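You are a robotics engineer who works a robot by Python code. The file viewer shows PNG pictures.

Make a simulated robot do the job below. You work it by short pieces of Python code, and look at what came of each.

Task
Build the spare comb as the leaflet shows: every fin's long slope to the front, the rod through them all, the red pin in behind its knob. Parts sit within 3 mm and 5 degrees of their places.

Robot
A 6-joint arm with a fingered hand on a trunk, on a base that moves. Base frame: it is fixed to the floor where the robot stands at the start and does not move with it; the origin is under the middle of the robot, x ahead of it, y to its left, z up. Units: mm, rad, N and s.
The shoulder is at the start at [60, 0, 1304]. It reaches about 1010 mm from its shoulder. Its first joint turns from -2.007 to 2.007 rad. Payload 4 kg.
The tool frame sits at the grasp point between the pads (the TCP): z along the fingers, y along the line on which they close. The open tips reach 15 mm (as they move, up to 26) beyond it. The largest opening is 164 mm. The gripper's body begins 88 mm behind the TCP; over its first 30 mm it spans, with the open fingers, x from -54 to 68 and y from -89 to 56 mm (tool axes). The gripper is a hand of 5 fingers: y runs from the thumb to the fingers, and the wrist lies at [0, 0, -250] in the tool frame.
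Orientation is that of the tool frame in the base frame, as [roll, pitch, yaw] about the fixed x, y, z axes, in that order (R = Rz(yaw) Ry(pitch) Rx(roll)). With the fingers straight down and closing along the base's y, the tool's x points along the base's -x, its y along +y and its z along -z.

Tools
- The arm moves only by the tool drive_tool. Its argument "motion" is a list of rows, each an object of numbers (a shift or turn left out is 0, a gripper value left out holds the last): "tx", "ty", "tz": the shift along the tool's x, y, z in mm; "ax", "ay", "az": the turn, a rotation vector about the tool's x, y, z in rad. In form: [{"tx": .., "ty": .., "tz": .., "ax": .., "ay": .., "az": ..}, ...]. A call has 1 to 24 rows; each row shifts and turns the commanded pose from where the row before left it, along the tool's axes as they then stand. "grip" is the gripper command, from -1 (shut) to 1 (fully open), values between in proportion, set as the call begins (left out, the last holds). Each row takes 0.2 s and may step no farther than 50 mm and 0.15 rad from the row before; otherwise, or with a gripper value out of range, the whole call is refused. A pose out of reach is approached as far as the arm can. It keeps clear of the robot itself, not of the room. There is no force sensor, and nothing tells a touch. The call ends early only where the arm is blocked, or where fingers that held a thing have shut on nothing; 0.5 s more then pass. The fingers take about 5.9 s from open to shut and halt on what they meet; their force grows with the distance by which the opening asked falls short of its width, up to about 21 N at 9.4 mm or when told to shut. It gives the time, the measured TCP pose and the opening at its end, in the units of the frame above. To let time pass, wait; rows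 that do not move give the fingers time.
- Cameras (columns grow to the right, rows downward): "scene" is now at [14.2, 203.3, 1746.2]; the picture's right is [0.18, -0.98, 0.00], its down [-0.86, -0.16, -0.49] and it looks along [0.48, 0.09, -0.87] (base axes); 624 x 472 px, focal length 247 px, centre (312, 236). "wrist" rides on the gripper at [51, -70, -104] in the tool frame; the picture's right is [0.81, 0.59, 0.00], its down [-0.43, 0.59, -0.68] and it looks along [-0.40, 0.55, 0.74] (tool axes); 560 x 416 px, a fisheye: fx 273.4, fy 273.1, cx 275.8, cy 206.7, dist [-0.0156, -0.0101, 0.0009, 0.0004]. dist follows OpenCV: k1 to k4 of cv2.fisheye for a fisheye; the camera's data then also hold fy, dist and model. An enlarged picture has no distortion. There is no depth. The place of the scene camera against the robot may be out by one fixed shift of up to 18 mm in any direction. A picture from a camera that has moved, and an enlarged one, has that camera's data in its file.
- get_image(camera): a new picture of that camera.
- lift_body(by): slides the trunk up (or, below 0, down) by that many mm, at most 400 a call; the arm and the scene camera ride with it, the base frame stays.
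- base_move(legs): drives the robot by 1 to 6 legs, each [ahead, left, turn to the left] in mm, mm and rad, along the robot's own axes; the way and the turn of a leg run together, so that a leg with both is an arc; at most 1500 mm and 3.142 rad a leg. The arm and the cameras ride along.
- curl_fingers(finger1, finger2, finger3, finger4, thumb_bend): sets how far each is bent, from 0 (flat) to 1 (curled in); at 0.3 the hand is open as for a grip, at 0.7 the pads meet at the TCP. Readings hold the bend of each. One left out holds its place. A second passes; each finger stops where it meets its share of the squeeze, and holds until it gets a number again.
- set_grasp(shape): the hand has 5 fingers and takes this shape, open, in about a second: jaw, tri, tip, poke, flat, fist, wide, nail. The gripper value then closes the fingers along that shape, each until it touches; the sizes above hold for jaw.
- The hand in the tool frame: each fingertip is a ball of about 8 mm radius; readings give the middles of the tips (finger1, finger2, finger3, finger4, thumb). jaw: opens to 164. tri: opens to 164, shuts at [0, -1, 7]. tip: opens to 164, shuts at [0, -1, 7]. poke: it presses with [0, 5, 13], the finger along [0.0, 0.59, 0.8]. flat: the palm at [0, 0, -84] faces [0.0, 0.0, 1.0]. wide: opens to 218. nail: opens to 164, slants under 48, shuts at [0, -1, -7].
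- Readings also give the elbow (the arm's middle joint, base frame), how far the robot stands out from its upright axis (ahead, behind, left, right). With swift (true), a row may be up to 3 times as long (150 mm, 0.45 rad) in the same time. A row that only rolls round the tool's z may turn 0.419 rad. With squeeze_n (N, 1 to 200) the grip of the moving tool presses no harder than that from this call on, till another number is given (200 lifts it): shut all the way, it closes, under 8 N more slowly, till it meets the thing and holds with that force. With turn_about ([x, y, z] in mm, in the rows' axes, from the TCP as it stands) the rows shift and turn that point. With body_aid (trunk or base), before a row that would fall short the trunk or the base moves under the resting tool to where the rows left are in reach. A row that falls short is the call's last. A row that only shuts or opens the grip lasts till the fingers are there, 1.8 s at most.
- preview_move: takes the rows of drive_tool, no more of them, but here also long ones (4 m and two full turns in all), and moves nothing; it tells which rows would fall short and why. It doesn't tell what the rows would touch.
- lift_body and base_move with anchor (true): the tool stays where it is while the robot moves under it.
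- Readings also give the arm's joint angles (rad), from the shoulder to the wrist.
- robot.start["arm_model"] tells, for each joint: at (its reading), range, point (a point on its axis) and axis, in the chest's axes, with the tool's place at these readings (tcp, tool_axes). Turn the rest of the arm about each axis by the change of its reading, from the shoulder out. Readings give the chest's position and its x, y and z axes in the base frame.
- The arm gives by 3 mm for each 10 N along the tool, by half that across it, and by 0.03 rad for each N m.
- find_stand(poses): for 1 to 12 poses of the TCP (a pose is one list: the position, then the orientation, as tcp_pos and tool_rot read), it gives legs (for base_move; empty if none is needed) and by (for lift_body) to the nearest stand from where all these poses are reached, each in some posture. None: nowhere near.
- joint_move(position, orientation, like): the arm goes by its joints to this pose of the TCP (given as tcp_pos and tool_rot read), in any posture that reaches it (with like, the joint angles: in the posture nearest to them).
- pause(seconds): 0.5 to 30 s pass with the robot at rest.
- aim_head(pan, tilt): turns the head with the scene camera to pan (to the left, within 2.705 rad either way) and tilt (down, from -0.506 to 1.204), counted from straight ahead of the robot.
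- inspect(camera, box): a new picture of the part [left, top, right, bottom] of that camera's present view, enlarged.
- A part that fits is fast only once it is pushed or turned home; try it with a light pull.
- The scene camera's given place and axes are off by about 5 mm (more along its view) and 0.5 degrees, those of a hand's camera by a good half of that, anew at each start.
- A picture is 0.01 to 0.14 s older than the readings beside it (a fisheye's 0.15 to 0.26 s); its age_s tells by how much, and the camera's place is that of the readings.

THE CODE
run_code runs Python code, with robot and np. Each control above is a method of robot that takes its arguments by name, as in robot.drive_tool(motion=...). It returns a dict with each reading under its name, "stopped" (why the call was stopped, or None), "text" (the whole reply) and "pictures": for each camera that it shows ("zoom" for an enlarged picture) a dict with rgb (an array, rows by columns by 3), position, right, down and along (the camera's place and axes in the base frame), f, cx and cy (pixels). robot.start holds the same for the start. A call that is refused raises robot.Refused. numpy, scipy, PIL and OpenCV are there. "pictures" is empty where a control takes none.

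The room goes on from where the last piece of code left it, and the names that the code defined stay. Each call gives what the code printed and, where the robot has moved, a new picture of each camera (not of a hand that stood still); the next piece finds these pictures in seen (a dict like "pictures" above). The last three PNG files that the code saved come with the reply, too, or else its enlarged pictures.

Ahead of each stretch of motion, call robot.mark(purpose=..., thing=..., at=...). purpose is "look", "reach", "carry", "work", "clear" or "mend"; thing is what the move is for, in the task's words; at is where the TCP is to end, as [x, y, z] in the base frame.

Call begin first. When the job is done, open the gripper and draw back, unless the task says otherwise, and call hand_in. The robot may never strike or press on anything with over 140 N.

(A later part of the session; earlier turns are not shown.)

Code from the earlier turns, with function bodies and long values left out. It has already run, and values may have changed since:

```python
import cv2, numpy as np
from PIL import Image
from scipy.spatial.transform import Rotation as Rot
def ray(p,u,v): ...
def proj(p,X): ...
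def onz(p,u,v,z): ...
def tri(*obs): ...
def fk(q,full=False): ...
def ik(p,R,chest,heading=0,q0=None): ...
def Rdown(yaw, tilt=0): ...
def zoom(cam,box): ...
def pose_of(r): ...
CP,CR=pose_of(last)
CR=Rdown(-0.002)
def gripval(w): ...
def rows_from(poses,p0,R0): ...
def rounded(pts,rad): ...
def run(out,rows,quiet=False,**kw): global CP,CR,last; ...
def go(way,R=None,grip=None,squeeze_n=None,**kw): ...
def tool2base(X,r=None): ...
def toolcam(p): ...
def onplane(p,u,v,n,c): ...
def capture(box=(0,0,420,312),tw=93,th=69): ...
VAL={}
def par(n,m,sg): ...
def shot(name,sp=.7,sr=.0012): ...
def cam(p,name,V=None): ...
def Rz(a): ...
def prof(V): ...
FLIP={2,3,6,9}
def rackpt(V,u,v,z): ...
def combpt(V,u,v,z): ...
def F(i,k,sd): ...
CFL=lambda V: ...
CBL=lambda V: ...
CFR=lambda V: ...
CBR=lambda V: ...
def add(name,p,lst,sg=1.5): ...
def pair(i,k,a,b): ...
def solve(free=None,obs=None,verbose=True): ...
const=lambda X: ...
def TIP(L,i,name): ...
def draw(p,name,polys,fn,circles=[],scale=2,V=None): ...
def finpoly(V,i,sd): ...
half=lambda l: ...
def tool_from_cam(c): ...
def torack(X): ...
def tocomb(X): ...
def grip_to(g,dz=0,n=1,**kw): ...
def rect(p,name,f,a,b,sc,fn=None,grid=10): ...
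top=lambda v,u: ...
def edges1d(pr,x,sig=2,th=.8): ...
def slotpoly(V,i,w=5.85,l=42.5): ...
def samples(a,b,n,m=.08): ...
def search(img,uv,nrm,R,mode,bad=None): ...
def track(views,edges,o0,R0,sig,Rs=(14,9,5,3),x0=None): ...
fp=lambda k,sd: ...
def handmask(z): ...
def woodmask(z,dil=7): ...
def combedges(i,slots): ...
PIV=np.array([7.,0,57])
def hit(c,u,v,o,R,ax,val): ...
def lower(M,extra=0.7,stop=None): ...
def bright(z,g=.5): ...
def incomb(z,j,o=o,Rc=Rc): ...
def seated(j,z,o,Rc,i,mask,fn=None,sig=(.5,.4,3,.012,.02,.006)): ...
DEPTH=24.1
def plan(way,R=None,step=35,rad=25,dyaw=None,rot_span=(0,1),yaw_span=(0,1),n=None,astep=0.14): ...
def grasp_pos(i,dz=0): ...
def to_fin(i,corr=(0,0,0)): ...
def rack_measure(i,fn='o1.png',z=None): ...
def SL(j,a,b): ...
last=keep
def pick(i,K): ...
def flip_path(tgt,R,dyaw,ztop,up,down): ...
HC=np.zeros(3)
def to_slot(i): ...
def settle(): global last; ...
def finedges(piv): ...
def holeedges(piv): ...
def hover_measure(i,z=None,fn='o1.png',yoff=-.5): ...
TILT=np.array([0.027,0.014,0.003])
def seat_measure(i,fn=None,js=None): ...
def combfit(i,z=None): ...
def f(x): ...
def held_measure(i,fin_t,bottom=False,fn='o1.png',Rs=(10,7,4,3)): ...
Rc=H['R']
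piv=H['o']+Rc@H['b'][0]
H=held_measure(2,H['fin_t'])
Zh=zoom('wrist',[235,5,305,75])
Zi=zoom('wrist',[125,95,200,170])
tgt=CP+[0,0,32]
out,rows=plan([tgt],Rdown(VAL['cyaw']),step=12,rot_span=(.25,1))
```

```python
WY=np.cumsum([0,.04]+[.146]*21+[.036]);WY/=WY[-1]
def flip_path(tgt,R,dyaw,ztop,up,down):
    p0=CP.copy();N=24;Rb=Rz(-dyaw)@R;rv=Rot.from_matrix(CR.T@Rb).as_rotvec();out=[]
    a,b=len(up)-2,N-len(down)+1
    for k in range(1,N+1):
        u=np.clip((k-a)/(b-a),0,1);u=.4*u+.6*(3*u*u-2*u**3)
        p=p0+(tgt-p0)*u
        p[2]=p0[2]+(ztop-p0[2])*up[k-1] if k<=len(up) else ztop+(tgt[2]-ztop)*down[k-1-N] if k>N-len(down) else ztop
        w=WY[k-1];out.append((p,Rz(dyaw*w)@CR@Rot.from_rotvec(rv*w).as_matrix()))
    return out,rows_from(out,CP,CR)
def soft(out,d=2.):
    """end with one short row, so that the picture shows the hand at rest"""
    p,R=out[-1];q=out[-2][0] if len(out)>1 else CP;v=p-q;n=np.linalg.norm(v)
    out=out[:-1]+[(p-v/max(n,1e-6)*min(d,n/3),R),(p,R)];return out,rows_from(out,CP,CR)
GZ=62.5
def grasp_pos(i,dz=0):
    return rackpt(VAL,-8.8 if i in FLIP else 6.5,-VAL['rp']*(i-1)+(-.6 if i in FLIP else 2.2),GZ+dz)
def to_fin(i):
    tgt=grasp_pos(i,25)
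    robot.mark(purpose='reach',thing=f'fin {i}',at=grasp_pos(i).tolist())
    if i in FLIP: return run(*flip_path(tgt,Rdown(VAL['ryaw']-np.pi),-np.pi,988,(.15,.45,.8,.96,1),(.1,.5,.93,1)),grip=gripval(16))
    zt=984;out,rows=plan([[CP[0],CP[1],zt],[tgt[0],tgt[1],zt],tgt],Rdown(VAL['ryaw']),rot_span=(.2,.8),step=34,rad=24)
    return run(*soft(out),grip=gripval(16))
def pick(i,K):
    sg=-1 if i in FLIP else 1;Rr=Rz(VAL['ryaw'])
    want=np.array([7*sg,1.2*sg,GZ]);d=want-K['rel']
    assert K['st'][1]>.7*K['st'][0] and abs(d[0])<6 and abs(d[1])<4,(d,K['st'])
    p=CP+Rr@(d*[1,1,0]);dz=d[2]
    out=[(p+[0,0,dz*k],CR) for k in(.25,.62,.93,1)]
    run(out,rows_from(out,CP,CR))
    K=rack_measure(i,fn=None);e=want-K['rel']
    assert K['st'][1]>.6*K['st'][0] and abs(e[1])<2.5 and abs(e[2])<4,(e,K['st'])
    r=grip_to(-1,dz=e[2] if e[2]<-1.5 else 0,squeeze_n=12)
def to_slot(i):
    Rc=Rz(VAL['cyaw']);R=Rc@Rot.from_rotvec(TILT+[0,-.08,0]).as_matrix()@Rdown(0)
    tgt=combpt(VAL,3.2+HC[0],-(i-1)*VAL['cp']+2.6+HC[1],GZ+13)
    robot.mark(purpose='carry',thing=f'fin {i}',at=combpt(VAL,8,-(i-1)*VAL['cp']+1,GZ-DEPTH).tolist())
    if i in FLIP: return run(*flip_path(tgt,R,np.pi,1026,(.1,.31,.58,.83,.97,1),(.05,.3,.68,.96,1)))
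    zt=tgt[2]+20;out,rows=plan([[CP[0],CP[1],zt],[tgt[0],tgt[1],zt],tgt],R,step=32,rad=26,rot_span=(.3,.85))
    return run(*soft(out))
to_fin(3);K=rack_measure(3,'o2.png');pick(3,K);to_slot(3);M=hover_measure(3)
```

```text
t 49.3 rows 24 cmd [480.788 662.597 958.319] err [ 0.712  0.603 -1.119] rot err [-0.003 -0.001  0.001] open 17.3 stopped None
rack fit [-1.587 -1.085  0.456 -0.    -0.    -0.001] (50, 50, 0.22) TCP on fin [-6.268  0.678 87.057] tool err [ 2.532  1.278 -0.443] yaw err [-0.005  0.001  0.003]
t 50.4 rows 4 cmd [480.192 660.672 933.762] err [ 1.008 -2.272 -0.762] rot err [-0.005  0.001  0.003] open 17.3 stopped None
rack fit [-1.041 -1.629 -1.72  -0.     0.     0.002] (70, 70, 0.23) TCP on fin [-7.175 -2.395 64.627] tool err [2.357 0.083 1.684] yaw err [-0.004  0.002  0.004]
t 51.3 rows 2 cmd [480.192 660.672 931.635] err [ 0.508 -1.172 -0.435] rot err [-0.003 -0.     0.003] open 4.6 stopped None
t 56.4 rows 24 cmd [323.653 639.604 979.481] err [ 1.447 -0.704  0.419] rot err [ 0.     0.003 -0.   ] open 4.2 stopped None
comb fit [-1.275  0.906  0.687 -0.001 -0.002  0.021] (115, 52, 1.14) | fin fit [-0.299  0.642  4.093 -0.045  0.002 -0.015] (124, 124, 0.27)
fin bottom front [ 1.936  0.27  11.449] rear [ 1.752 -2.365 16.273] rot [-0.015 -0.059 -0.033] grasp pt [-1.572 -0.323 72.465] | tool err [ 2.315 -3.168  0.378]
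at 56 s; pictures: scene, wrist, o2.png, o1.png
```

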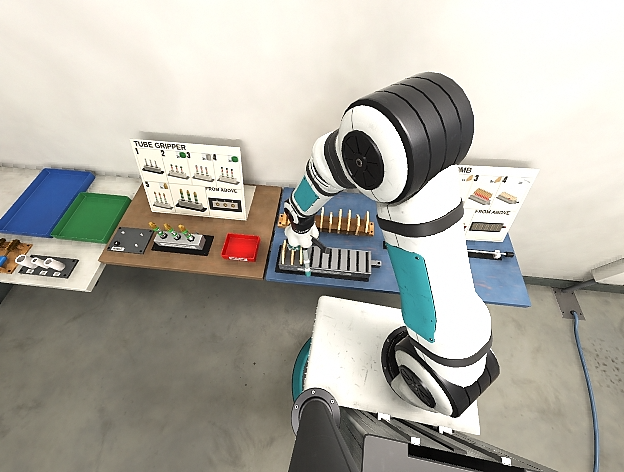

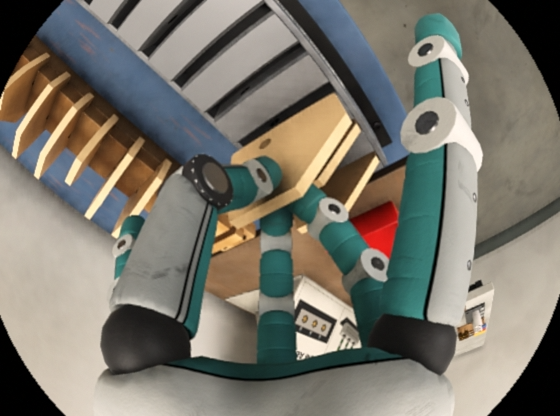

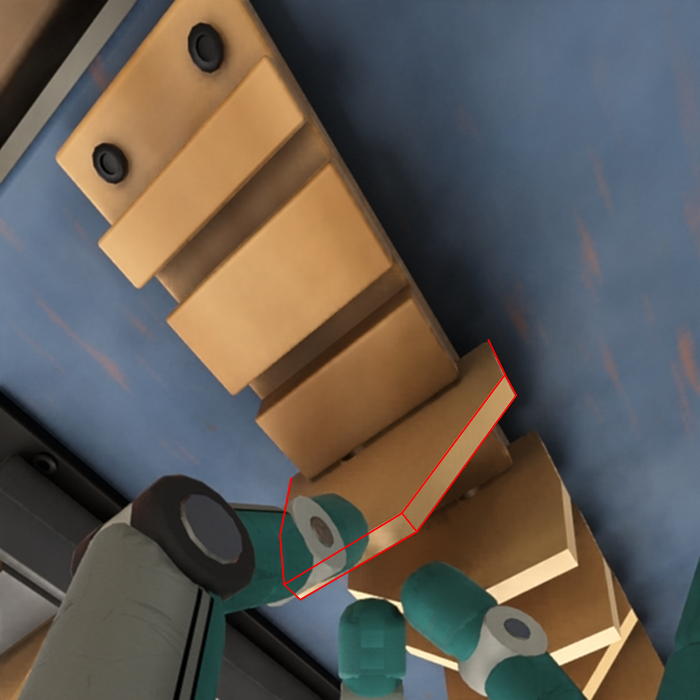

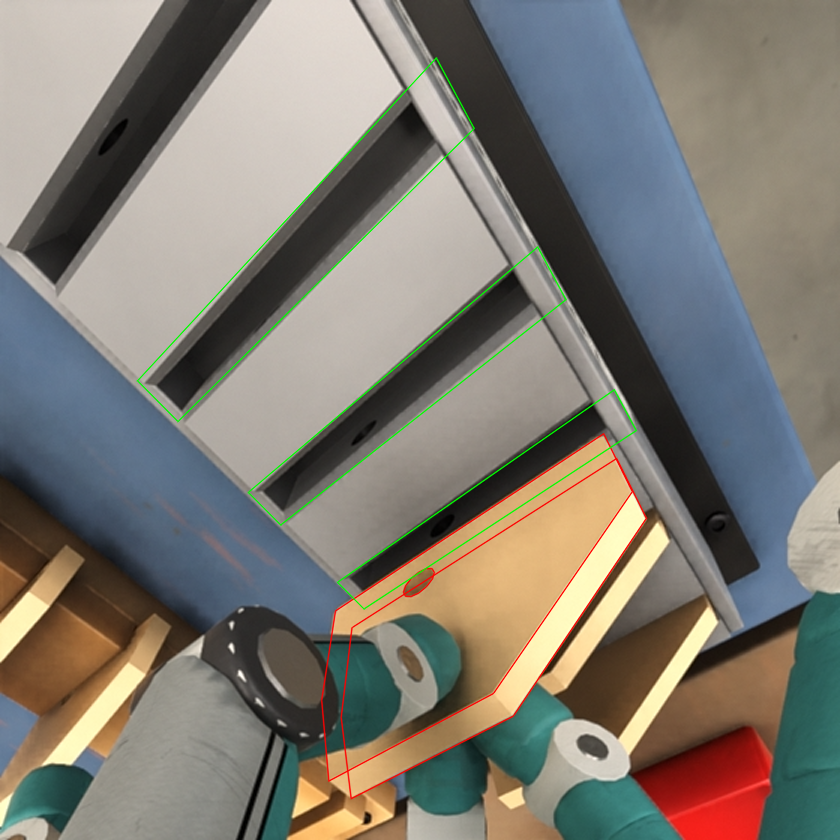

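```python
def combedges(i,slots):
    E=[];cp=VAL['cp'];v0=-(i-1)*cp
    for j in slots:
        v=-(j-1)*cp-v0
        E.append((np.array([-40,v-5.9,0]),np.array([40,v-5.9,0]),16,'first',[0,1,0]))
        if j!=i: E.append((np.array([-40,v+5.9,0]),np.array([40,v+5.9,0]),16,'first',[0,-1,0]))
        E.append((np.array([-40.3,v-7,0]),np.array([-40.3,v-(cp-7 if j<10 else 13.5),0]),8 if j<10 else 4,'first',[-1,0,0]))
    lo=max(-75,-9*cp-14-v0)
    E.append((np.array([46.75,10,-3.3]),np.array([46.75,lo,-3.3]),20,'blue',[1,0,0]))
    if i>=8: E.append((np.array([-40.,-9*cp-14.15-v0,0]),np.array([41.,-9*cp-14.15-v0,0]),16,'first',[0,-1,0]))
    return E
M=hover_measure(3)
```

```text
comb fit [ 0.339  1.291 -1.031 -0.001 -0.002  0.032] (119, 91, 0.56) | fin fit [-0.301  0.644  4.093 -0.045  0.002 -0.015] (124, 124, 0.25)
fin bottom front [ 0.326  0.395 13.175] rear [ 0.106 -3.199 17.984] rot [-0.016 -0.058 -0.044] grasp pt [-3.181 -0.728 74.184] | tool err [ 0.706 -3.576  2.097]
at 56 s; pictures: o1.png
```

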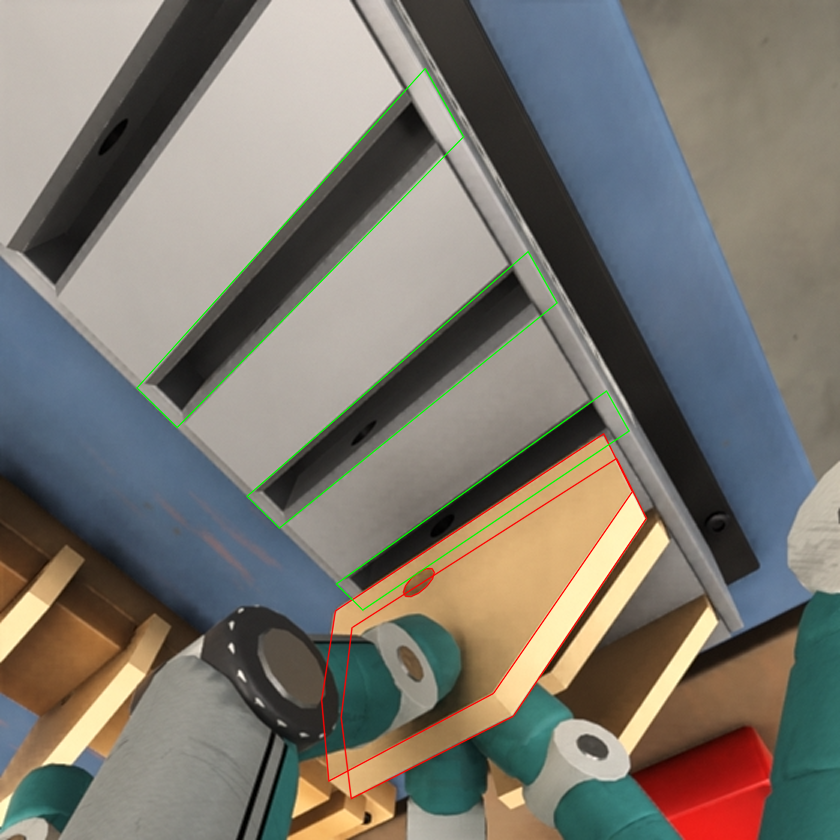

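```python
settle();M=hover_measure(3)
```

```text
settled err [ 1.547 -0.804  0.419] [ 0.     0.003 -0.001]
comb fit [-0.252  0.86   1.189 -0.    -0.002 -0.002] (119, 102, 0.26) | fin fit [-0.278  0.696  4.024 -0.046  0.002 -0.015] (124, 124, 0.22)
fin bottom front [ 0.985 -0.617 10.901] rear [ 0.841 -1.558 15.662] rot [-0.016 -0.058 -0.012] grasp pt [-2.474 -0.232 71.883] | tool err [ 1.396 -3.13  -0.138]
at 57 s; pictures: scene, wrist, o1.png
```

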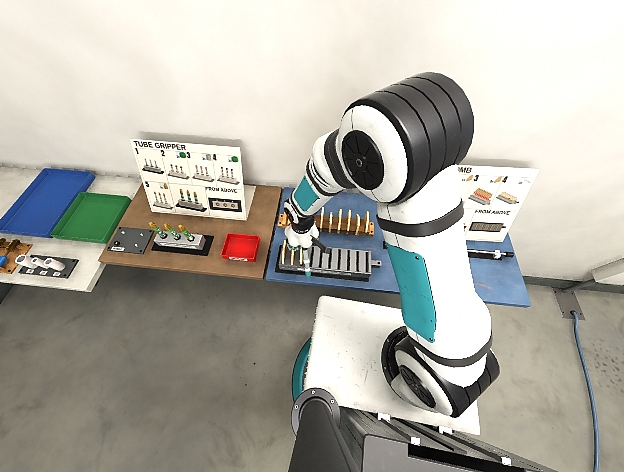

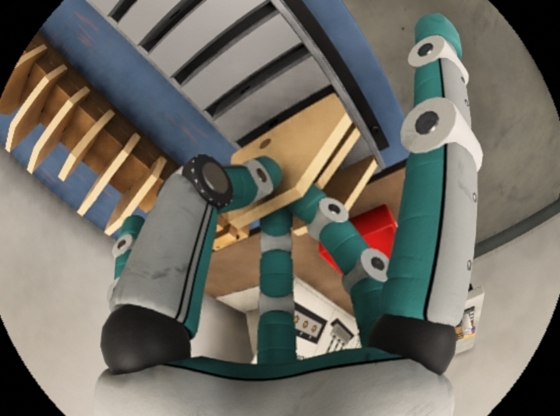

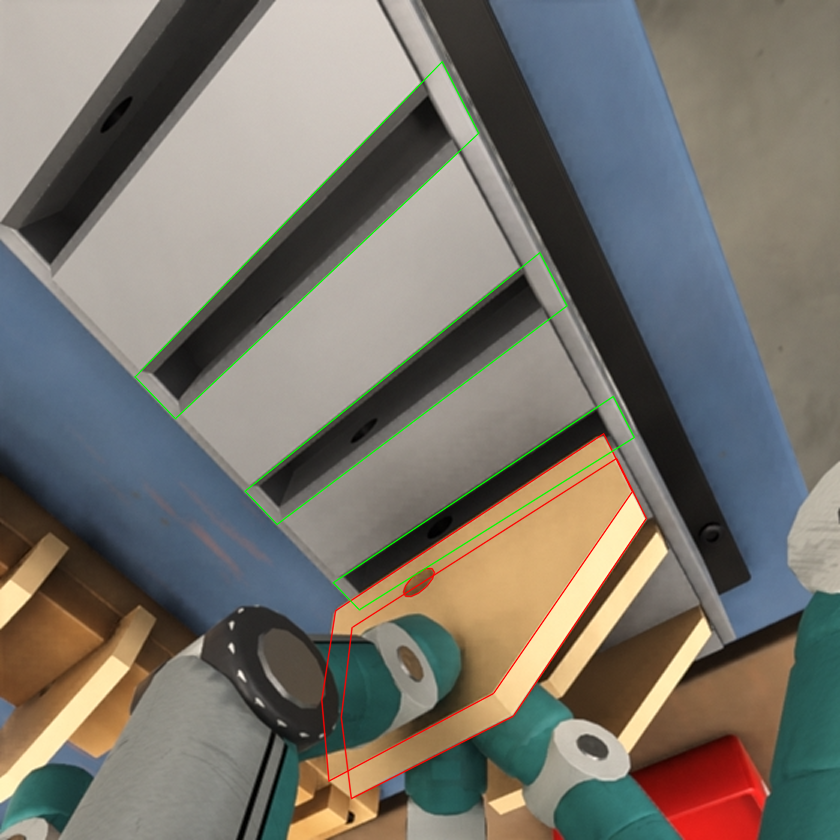

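```python
STEPS=[(-38.7,3,-.08),(-38.7,-4.5,-.08),(-40.9,-6.6,-.08),(-41.3,-7.6,-.045),(-41.0,-10,-.005),(-40.3,-15.5,0),(-40.2,-21.5,0),(-40.2,-25.7,0)]
def ins_path(M):
    Rc=M['R'];b1=M['b'][0];Rf=Rot.from_rotvec(M['rv']).as_matrix()
    arm=CP-(M['o']+Rc@b1);out=[]
    for u,z,pt in STEPS:
        dR=Rc@Rot.from_rotvec([0,pt,0]).as_matrix()@Rf.T@Rc.T
        out.append((CP-arm+Rc@(np.array([u,0.1,z])-b1)+dR@arm,dR@CR))
    return out
def fin_in_tool(M):
    fx=M['fx'];D=np.diag([-1,1,-1.]);R=D@Rot.from_rotvec(fx[3:]).as_matrix()
    return np.array([0,-.5,7.5])+D@fx[:3]-R@PIV,R
path=ins_path(M);run(path[:6],rows_from(path[:6],CP,CR))
H=held_measure(3,fin_in_tool(M))
```

```text
t 58.4 rows 6 cmd [326.977 640.104 950.486] err [ 0.123 -1.304 -1.386] rot err [-0.004  0.003  0.003] open 4.9 stopped None
[ 0.223  0.884 -0.702 -0.    -0.002  0.001] (98, 94, 0.24)
fit [-0.014 -0.065  0.16   0.001 -0.01  -0.001] (98, 93, 0.22) front [-40.366  -0.125 -15.255] rear [ 41.63   -0.154 -14.433] rot [-0.005 -0.01  -0.   ]
at 58 s; pictures: scene, wrist, o1.png
```

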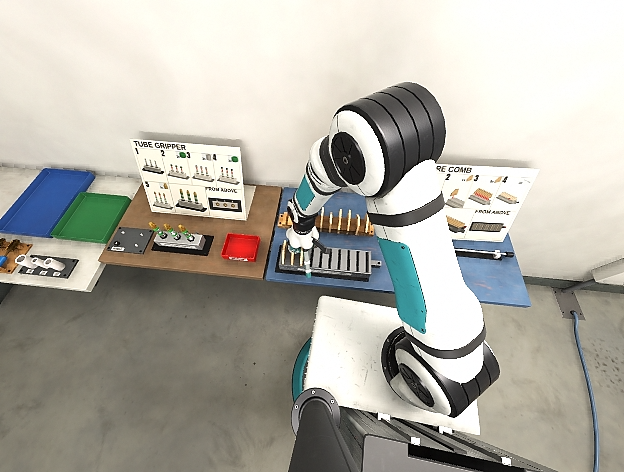

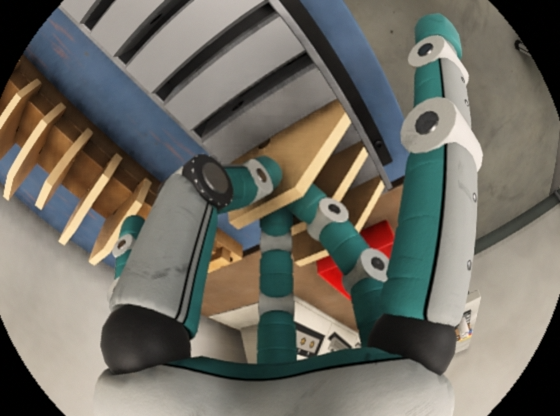

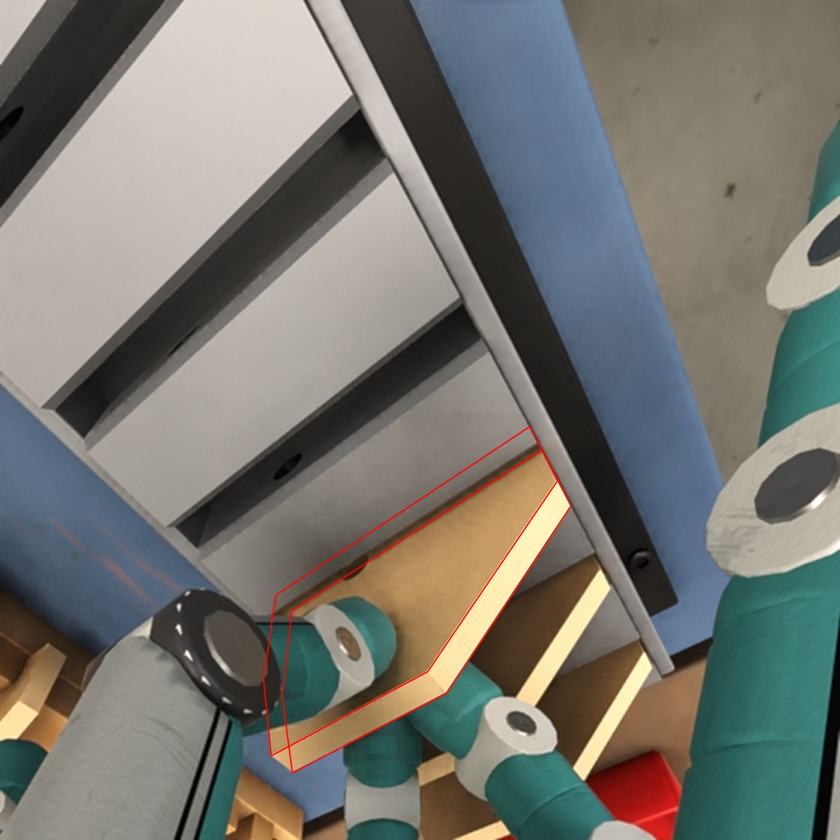

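```python
TILT=np.array([0.033,0.008,0.008]);HC=np.array([.8,.6,0])
def release(i,fn=None):
    robot.mark(purpose='clear',thing=f'fin {i}',at=CP.tolist())
    grip_to(gripval(16));zb,fst=seat_measure(i,fn)
    assert zb<-22.3 and fst[1]>.75*fst[0],(zb,fst)
run(path[6:],rows_from(path[6:],CP,CR));release(3,'o3.png')
to_fin(4);K=rack_measure(4,'o2.png');pick(4,K);to_slot(4);settle();M=hover_measure(4)
```

```text
t 59.1 rows 2 cmd [327.097 640.108 940.286] err [ 1.203 -1.308  1.214] rot err [-0.006  0.005  0.003] open 5.0 stopped None
t 60.6 rows 1 cmd [327.097 640.108 940.286] err [ 1.303 -1.508  1.614] rot err [-0.004  0.003  0.003] open 15.6 stopped None
seat 3 comb (90, 82, 0.06) u,v [ 1.133 -0.069] bottom z -23.86 rot [ 0.009  0.001 -0.001] (68, 68, 0.16)
t 63.0 rows 10 cmd [498.428 630.502 958.319] err [ 0.972 -0.902  0.381] rot err [0.002 0.001 0.001] open 16.1 stopped None
rack fit [-0.431  1.324 -0.567 -0.    -0.    -0.   ] (158, 158, 0.29) TCP on fin [ 8.482  0.188 88.66 ] tool err [ 1.982 -2.012  1.16 ] yaw err [0.002 0.002 0.001]
t 64.0 rows 4 cmd [496.878 631.405 932.159] err [ 1.122  0.795 -0.659] rot err [0.002 0.001 0.001] open 16.1 stopped None
rack fit [ 0.573  0.317 -1.879 -0.001  0.001  0.001] (162, 159, 0.35) TCP on fin [ 6.57   1.273 62.599] tool err [ 1.552 -1.94   1.259] yaw err [ 0.003  0.    -0.   ]
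t 65.3 rows 1 cmd [496.878 631.405 932.159] err [ 1.422  0.595 -0.759] rot err [0.002 0.001 0.001] open 5.1 stopped None
t 67.9 rows 11 cmd [326.873 605.868 979.481] err [ 2.027 -0.268 -0.781] rot err [-0.003  0.006  0.002] open 5.0 stopped None
settled err [ 2.127 -0.168 -0.681] [-0.003  0.006  0.002]
comb fit [-0.416  0.871  0.443 -0.    -0.002 -0.001] (118, 107, 0.35) | fin fit [ 0.727  1.411  4.084 -0.028 -0.01  -0.002] (124, 124, 0.2)
fin bottom front [4.745 2.49  9.12 ] rear [ 4.518  2.973 15.197] rot [ 0.006 -0.074  0.006] grasp pt [ 0.293  2.429 70.816] | tool err [ 2.357 -1.803 -1.354]
at 68 s; pictures: scene, wrist, o3.png, o2.png, o1.png
```

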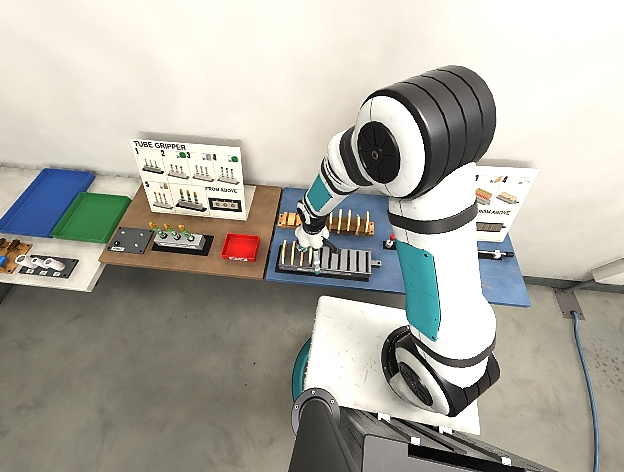

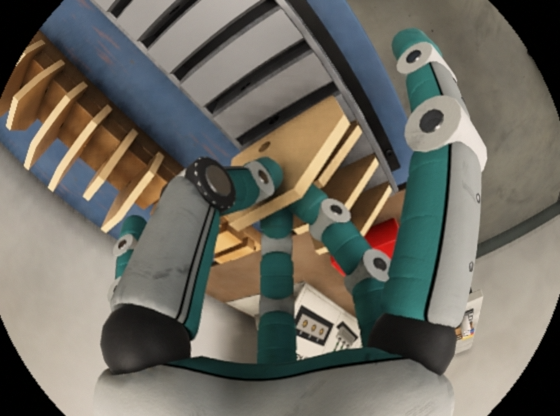

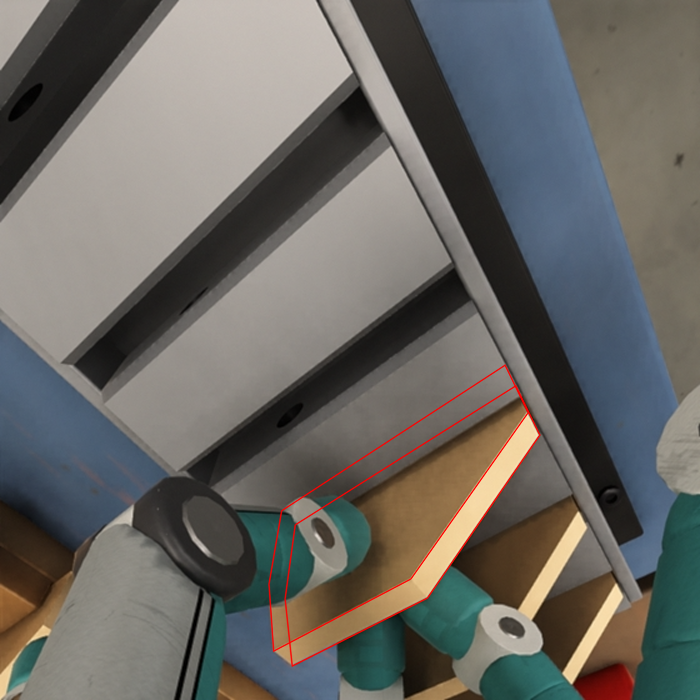

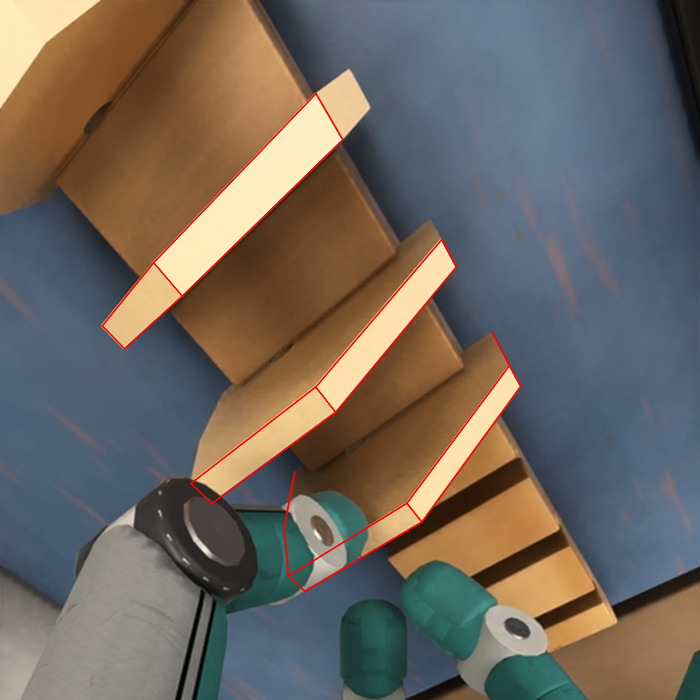

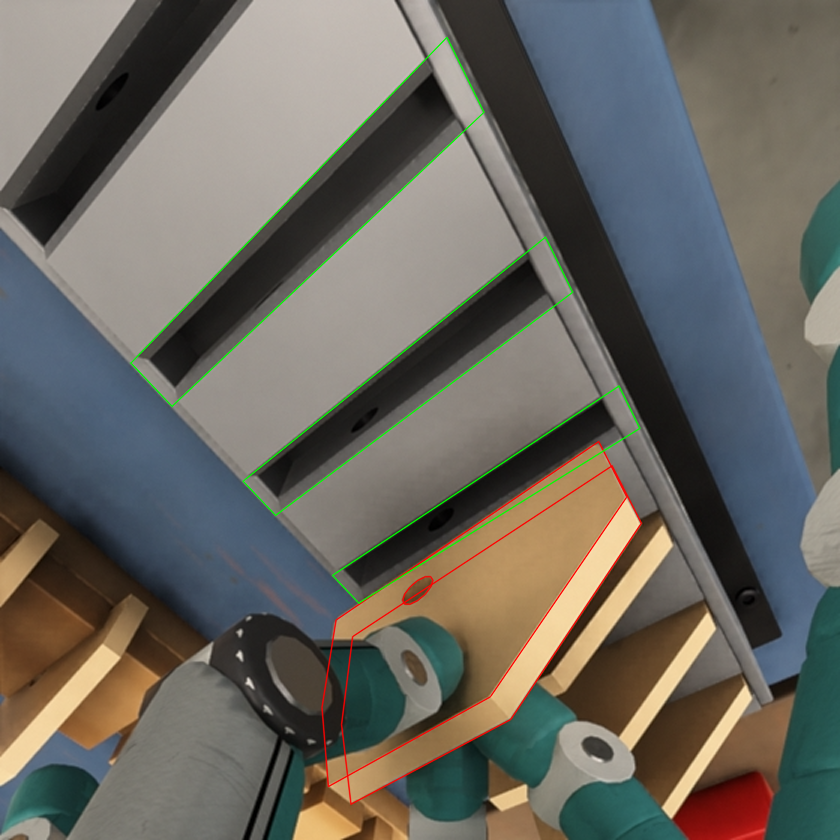

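```python
HC=np.array([-.2,-.6,0]);GZ=61.5;TILT=np.array([0.03,0.008,0.005])
def insert(i,M):
    assert M['st'][1]>.7*M['st'][0] and M['fst'][1]>.85*M['fst'][0] and abs(M['x'][5])<.008
    path=ins_path(M);run(path,rows_from(path,CP,CR))
    H=held_measure(i,fin_in_tool(M),fn=None)
    assert H['b'][:,2].max()<-20 and H['fst'][1]>.7*H['fst'][0]
    release(i,'o3.png')
def fetch(i):
    to_fin(i);K=rack_measure(i,'o2.png');pick(i,K);to_slot(i);settle();return hover_measure(i)
insert(4,M);M=fetch(5)
```

```text
t 70.4 rows 8 cmd [327.947 603.634 941.458] err [ 0.253 -0.934  0.042] rot err [-0.006 -0.001 -0.003] open 5.3 stopped None
[-0.593  2.21  -1.08  -0.    -0.001  0.001] (95, 85, 0.13)
fit [-0.095  0.098  0.04   0.016 -0.014  0.015] (77, 74, 0.18) front [-39.949  -0.41  -24.105] rear [ 42.024   0.548 -22.217] rot [ 0.013 -0.023  0.012]
t 71.8 rows 1 cmd [327.947 603.634 941.458] err [ 0.153 -1.434  0.342] rot err [-0.004 -0.001 -0.003] open 14.7 stopped None
seat 4 comb (90, 83, 0.07) u,v [ 0.708 -0.414] bottom z -23.89 rot [ 0.013 -0.003  0.002] (68, 68, 0.15)
t 74.1 rows 10 cmd [501.008 594.519 957.319] err [ 2.492 -1.219  0.581] rot err [0.001 0.001 0.001] open 15.1 stopped None
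rack fit [ 0.808 -0.425 -1.57  -0.    -0.001  0.003] (162, 162, 0.32) TCP on fin [ 8.692 -0.284 89.372] tool err [ 2.192 -2.484  2.872] yaw err [ 0.001  0.001 -0.001]
t 75.2 rows 4 cmd [499.214 595.879 929.447] err [ 0.786 -0.579  0.253] rot err [0.001 0.    0.001] open 15.1 stopped None
rack fit [ 0.029  0.814 -1.469  0.002  0.     0.003] (154, 142, 0.32) TCP on fin [ 6.348  3.11  59.641] tool err [ 1.54  -0.574  1.012] yaw err [-0.003 -0.001 -0.005]
t 76.5 rows 1 cmd [499.214 595.879 929.447] err [ 0.986 -0.679  0.153] rot err [-0.002 -0.     0.001] open 5.4 stopped None
t 79.2 rows 11 cmd [328.427 570.208 978.481] err [ 2.973 -2.608  0.619] rot err [0.001 0.005 0.002] open 5.2 stopped None
settled err [ 3.173 -2.508  0.619] [0.001 0.005 0.002]
comb fit [ 0.512  2.071  0.118 -0.    -0.002 -0.   ] (117, 101, 0.26) | fin fit [ 0.253  0.903  6.617 -0.057 -0.004  0.015] (126, 125, 0.24)
fin bottom front [ 3.108 -4.217 11.18 ] rear [ 2.889 -2.512 16.921] rot [-0.028 -0.07   0.02 ] grasp pt [-1.135 -1.609 72.673] | tool err [ 2.558 -4.039 -0.974]
at 80 s; pictures: scene, wrist, o3.png, o2.png, o1.png
```

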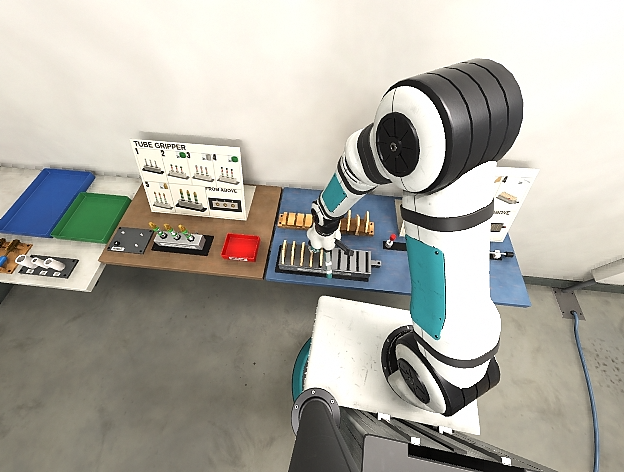

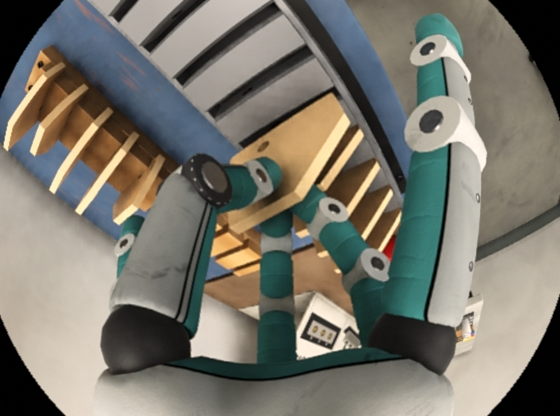

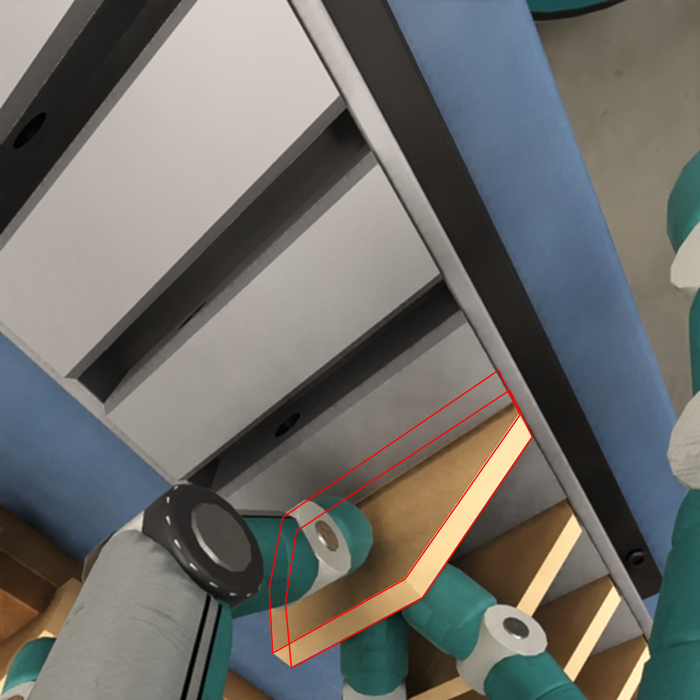

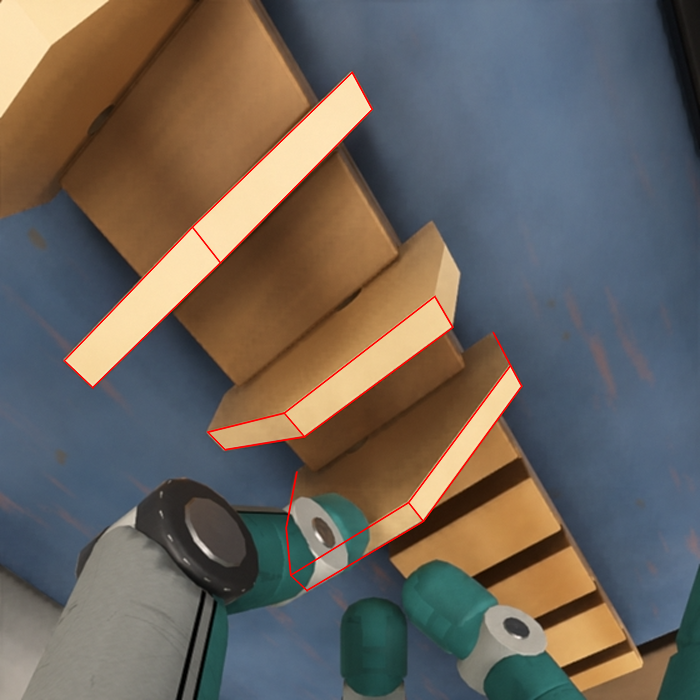

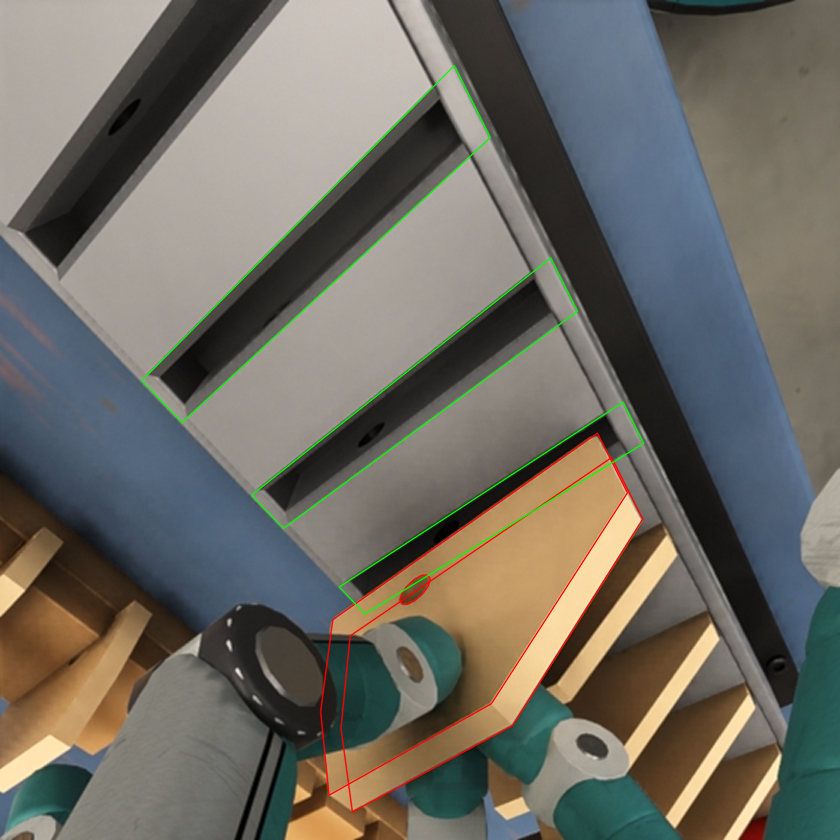

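```python
GZ=65;HC=np.array([0,.4,0]);TILT=np.array([0.035,0.005,0.003])
def ins_path(M):
    Rc=M['R'];b1=M['b'][0];Rf=Rot.from_rotvec(M['rv']).as_matrix()
    arm=CP-(M['o']+Rc@b1);out=[]
    e=(pose_of(last)[0]-CP)@Rc;du=.5*(e[0]-1.);dv=.4*(e[1]+1.2)
    short=max(0,M['fx'][2]-4)
    for k,(u,z,pt) in enumerate(STEPS):
        dR=Rc@Rot.from_rotvec([0,pt,0]).as_matrix()@Rf.T@Rc.T
        if k>=6: z+=short*(k-5)/2
        out.append((CP-arm+Rc@(np.array([u+du+(.5 if k<2 else 0),0.1+dv,z])-b1)+dR@arm,dR@CR))
    return out
def insert(i,M):
    assert M['st'][1]>.7*M['st'][0] and M['fst'][1]>.85*M['fst'][0] and abs(M['x'][5])<.008
    path=ins_path(M);run(path,rows_from(path,CP,CR))
    H=held_measure(i,fin_in_tool(M),fn=None)
    assert H['b'][:,2].max()<-18 and H['fst'][1]>.7*H['fst'][0]
    release(i,'o3.png')
insert(5,M);M=fetch(6)
```

```text
t 81.6 rows 8 cmd [331.498 571.52  941.295] err [ 0.602 -0.32  -0.195] rot err [-0.001  0.003  0.003] open 5.7 stopped None
[-0.645  1.29  -2.66  -0.    -0.001 -0.001] (95, 84, 0.17)
fit [ 0.035  0.422  0.086  0.029 -0.003  0.019] (94, 73, 0.48) front [-40.107   1.519 -20.38 ] rear [ 41.875   3.165 -19.908] rot [ 0.03  -0.005  0.02 ]
t 83.0 rows 1 cmd [331.498 571.52  941.295] err [ 0.602 -0.52   0.305] rot err [0.001 0.005 0.003] open 14.6 stopped None
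seat 5 comb (90, 82, 0.1) u,v [ 1.058 -0.518] bottom z -23.91 rot [ 0.012 -0.002  0.002] (67, 67, 0.13)
t 88.1 rows 24 cmd [488.527 554.65  960.819] err [ 2.073 -0.85   1.681] rot err [-0.004 -0.003 -0.001] open 14.3 stopped None
rack fit [ 0.05  -1.712 -0.179 -0.001 -0.    -0.008] (48, 29, 0.7) TCP on fin [-7.151  0.233 92.062] tool err [1.649 0.833 2.062] yaw err [-0.004 -0.001  0.006]
Traceback (most recent call last):
  File "code51", line 19, in <module>
    insert(5,M);M=fetch(6)
                  ~~~~~^^^
  File "code50", line 10, in fetch
    to_fin(i);K=rack_measure(i,'o2.png');pick(i,K);to_slot(i);settle();return hover_measure(i)
                                         ~~~~^^^^^
  File "code45", line 28, in pick
    assert K['st'][1]>.7*K['st'][0] and abs(d[0])<6 and abs(d[1])<4,(d,K['st'])
           ^^^^^^^^^^^^^^^^^^^^^^^^^^^^^^^^^^^^^^^^^^^^^^^^^^^^^^^^
AssertionError: (array([  0.151,  -1.433, -27.062]), (48, 29, 0.7))
at 88 s; pictures: scene, wrist, o3.png, o2.png
```

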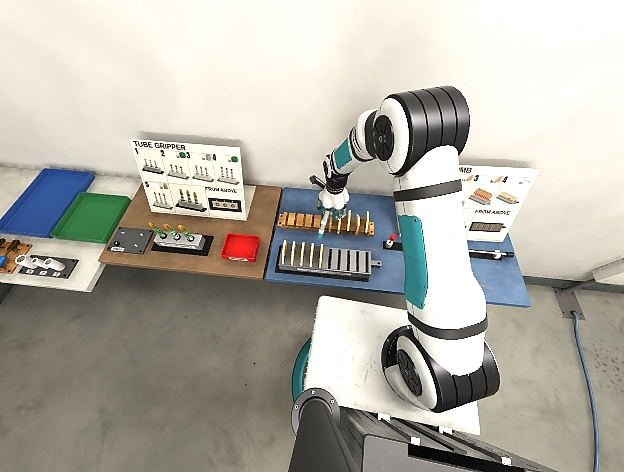

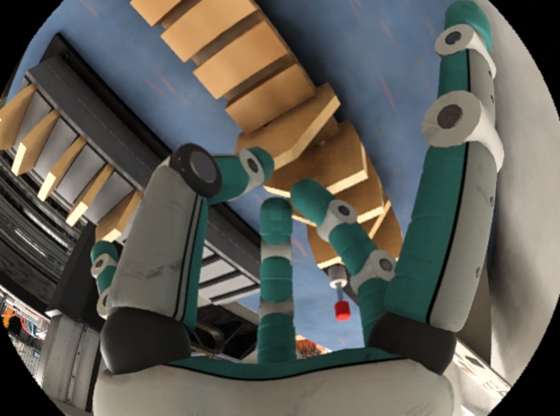

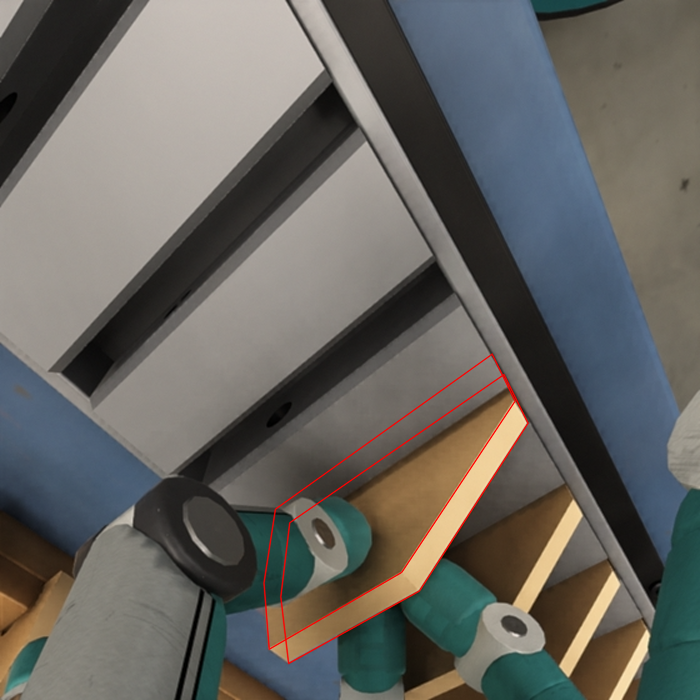

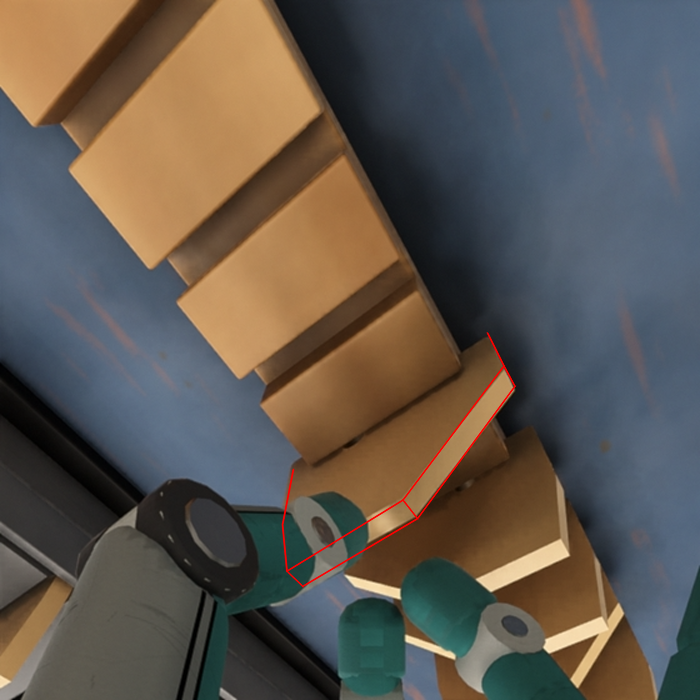

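```python
def rack_measure(i,fn='o1.png',z=None):
    z=z or zoom('wrist',[150,0,390,240]);c=cam(z,'Wx');hm=handmask(z);Rr=Rz(VAL['ryaw']);o0=rackpt(VAL,0,-VAL['rp']*(i-1),57);E=[]
    for j in ([i] if i in FLIP else range(i,min(i+3,11))):
        Rj=Rz(np.pi if j in FLIP else 0);off=np.array([0,-VAL['rp']*(j-i),-57]);g=lambda k,sd:Rj@fp(k,sd)+off
        for sd in(-1,1):
            E+=[(g('h1',sd),g('ua',sd),12,'any',None),(g('ua',sd),g('ub',sd),12,'any',None)]
        E+=[(g(k,-1),g(k,1),3,'any',None) for k in('h1','ua','ub')]
        if j==i: E+=[(g('b1',-1),g('h1',-1),10,'any',None),(g('ub',-1),g('h2',-1),8,'any',None),(g('h2',-1),g('b2',-1),10,'any',None)]
    best=None
    for x0 in([0,0,0,0,0,0],[0,2.5,0,0,0,0],[0,-2.5,0,0,0,0]):
        t=track([(c,hm)],E,o0,Rr,[2,2,2,.003,.003,.02],Rs=(12,8,5,3),x0=x0)
        if best is None or t[3][1]>best[3][1]: best=t
    o,R,x,st,D=best
    tp,tR=tool_from_cam(c);rel=(tp-o)@R+[0,0,57]
    print('rack fit',x,st,'TCP on fin',rel,'tool err',rel-((CP-o0)@Rr+[0,0,57]))
    if fn: draw(c,None,[o+np.array([a,b])@R.T for a,b,*_ in E],fn,scale=1)
    return dict(rel=rel,x=x,st=st,z=z)
K=rack_measure(6,None);pick(6,K)
ZP1=zoom('wrist',[290,250,390,350]);Image.fromarray(ZP1['rgb']).save('o2.png')
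to_slot(6);settle();M=hover_measure(6)
```

```text
rack fit [-0.109 -1.81  -1.488 -0.002 -0.001 -0.04 ] (49, 49, 0.18) TCP on fin [-6.969  0.063 93.377] tool err [1.831 0.663 3.377]
t 89.1 rows 4 cmd [488.587 553.388 932.442] err [ 0.413 -1.688  0.158] rot err [-0.005 -0.002  0.001] open 14.3 stopped None
rack fit [-0.867 -1.096 -2.261 -0.001 -0.001 -0.002] (70, 70, 0.22) TCP on fin [-7.042 -1.607 63.954] tool err [1.789 0.256 2.331]
t 90.4 rows 1 cmd [488.587 553.388 932.442] err [ 0.413 -1.588  0.258] rot err [-0.005 -0.004  0.001] open 3.0 stopped None
t 95.6 rows 24 cmd [331.02  536.828 981.981] err [ 1.38  -0.028 -1.081] rot err [-0.005  0.003 -0.001] open 2.4 stopped None
settled err [ 1.48   0.172 -0.881] [-0.004  0.002 -0.003]
comb fit [-0.822  1.099  0.403 -0.    -0.002 -0.001] (119, 107, 0.32) | fin fit [ 0.659  1.575  3.164 -0.036 -0.031  0.011] (124, 124, 0.19)
fin bottom front [ 5.479  1.149 10.928] rear [ 5.04   2.148 19.337] rot [-0.005 -0.103  0.012] grasp pt [-0.761  1.985 73.842] | tool err [ 2.075 -2.228  0.084]
at 96 s; pictures: scene, wrist, o2.png, o1.png
```

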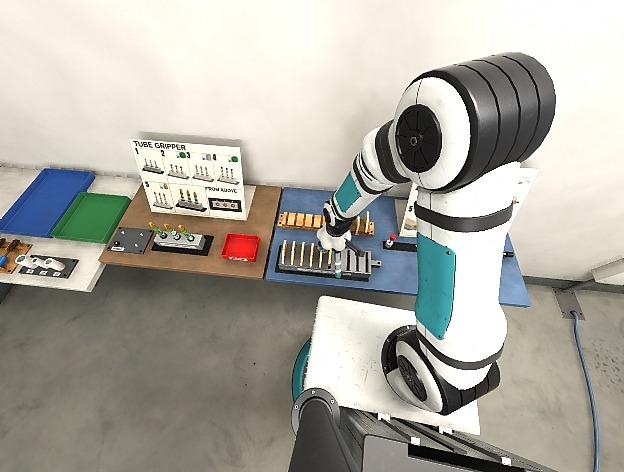

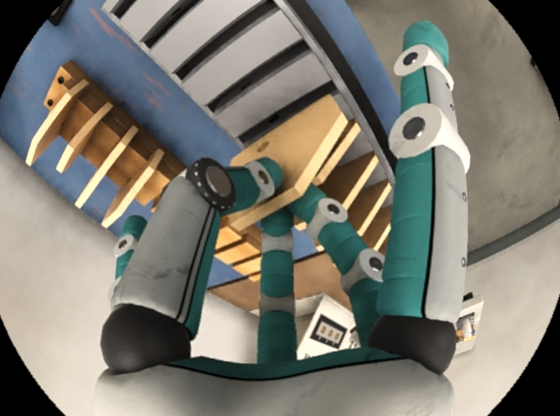

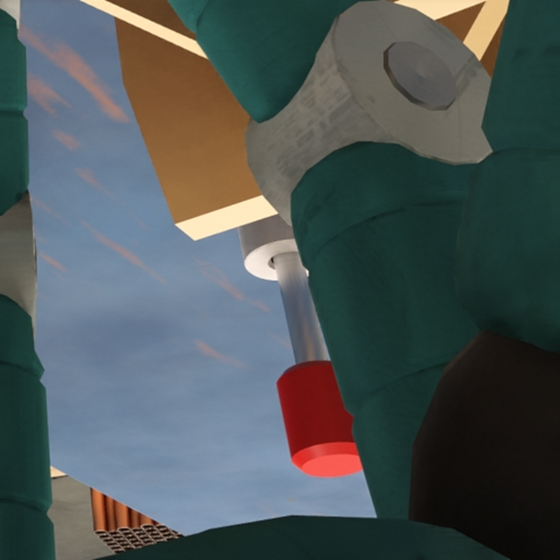

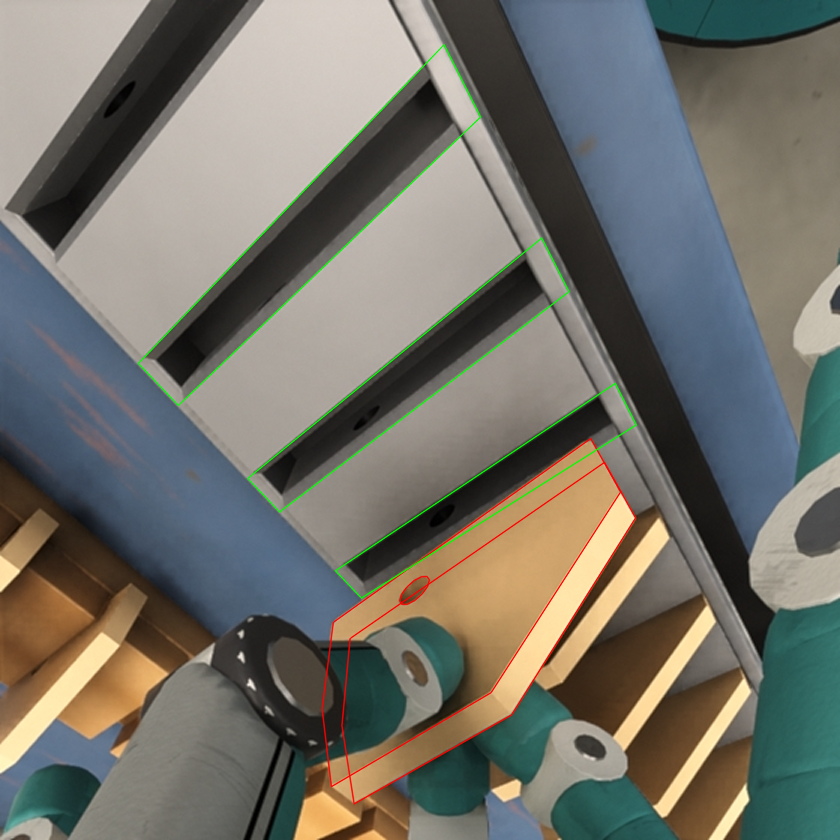

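```python
HC=np.array([-.8,.4,0]);TILT=np.array([0.037,0.01,0.0]);GZ=65.5
print(last['fingertips'])
insert(6,M);M=fetch(7);print(last['fingertips'],last['joint angles'])
```

```text
[[95.1, -31.6, 2.6], [6.1, 8.9, 7.5], [-5.9, 9.3, 8.2], [-88.6, -28.5, 5.3], [0.0, -8.6, 5.5]]
t 98.2 rows 8 cmd [333.4   535.602 940.935] err [ 1.9   -0.802  0.765] rot err [ 0.    -0.002 -0.001] open 2.2 stopped None
[ 1.1    1.961  0.393 -0.    -0.001  0.   ] (95, 85, 0.12)
fit [-0.001  0.176  0.501  0.007  0.002  0.004] (69, 68, 0.14) front [-39.892  -0.525 -25.308] rear [ 42.107  -0.157 -25.248] rot [ 0.012 -0.001  0.004]
t 99.7 rows 1 cmd [333.4   535.602 940.935] err [ 1.9   -1.102  0.465] rot err [ 0.    -0.002 -0.001] open 16.0 stopped None
seat 6 comb (85, 80, 0.05) u,v [ 1.024 -0.309] bottom z -23.91 rot [ 0.011 -0.002  0.001] (71, 71, 0.13)
t 102.0 rows 10 cmd [506.167 522.555 961.319] err [-0.667 -1.455  0.181] rot err [-0.001  0.006  0.001] open 16.0 stopped None
rack fit [ 0.075 -0.559 -2.448 -0.003  0.    -0.001] (154, 151, 0.38) TCP on fin [ 6.365 -0.18  92.872] tool err [-0.135 -2.38   2.372]
t 103.1 rows 4 cmd [506.702 523.976 933.947] err [ 1.398 -0.876  0.153] rot err [-0.001  0.004  0.001] open 16.0 stopped None
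rack fit [-0.575  1.554 -1.887 -0.002  0.     0.001] (164, 160, 0.34) TCP on fin [ 7.954  1.654 65.231] tool err [ 0.819 -1.926  2.103]
t 104.6 rows 1 cmd [506.702 523.976 933.947] err [ 1.298 -0.376 -0.147] rot err [-0.001  0.006  0.001] open 4.5 stopped None
t 107.4 rows 12 cmd [332.688 502.38  982.481] err [ 1.112 -1.18  -0.381] rot err [-0.002  0.002 -0.001] open 4.5 stopped None
settled err [ 1.212 -0.98  -0.281] [-0.002  0.002 -0.002]
comb fit [-1.411  1.849  1.318 -0.001 -0.002 -0.   ] (119, 101, 0.26) | fin fit [-1.137  1.302  1.599 -0.024 -0.03   0.002] (121, 121, 0.22)
fin bottom front [1.921 0.342 9.7  ] rear [ 1.532  0.173 17.671] rot [ 0.015 -0.097 -0.001] grasp pt [-3.975 -0.609 72.384] | tool err [ 1.364 -4.643 -0.188]
[[94.3, -31.2, 3.4], [6.2, 9.0, 6.4], [-6.3, 9.7, 6.0], [-89.1, -29.5, 4.5], [-0.2, -9.0, 6.8]] [-0.466, 0.454, 0.0, 2.365, 0.038, 0.244, -1.211]
at 108 s; pictures: scene, wrist, o3.png, o2.png, o1.png
```

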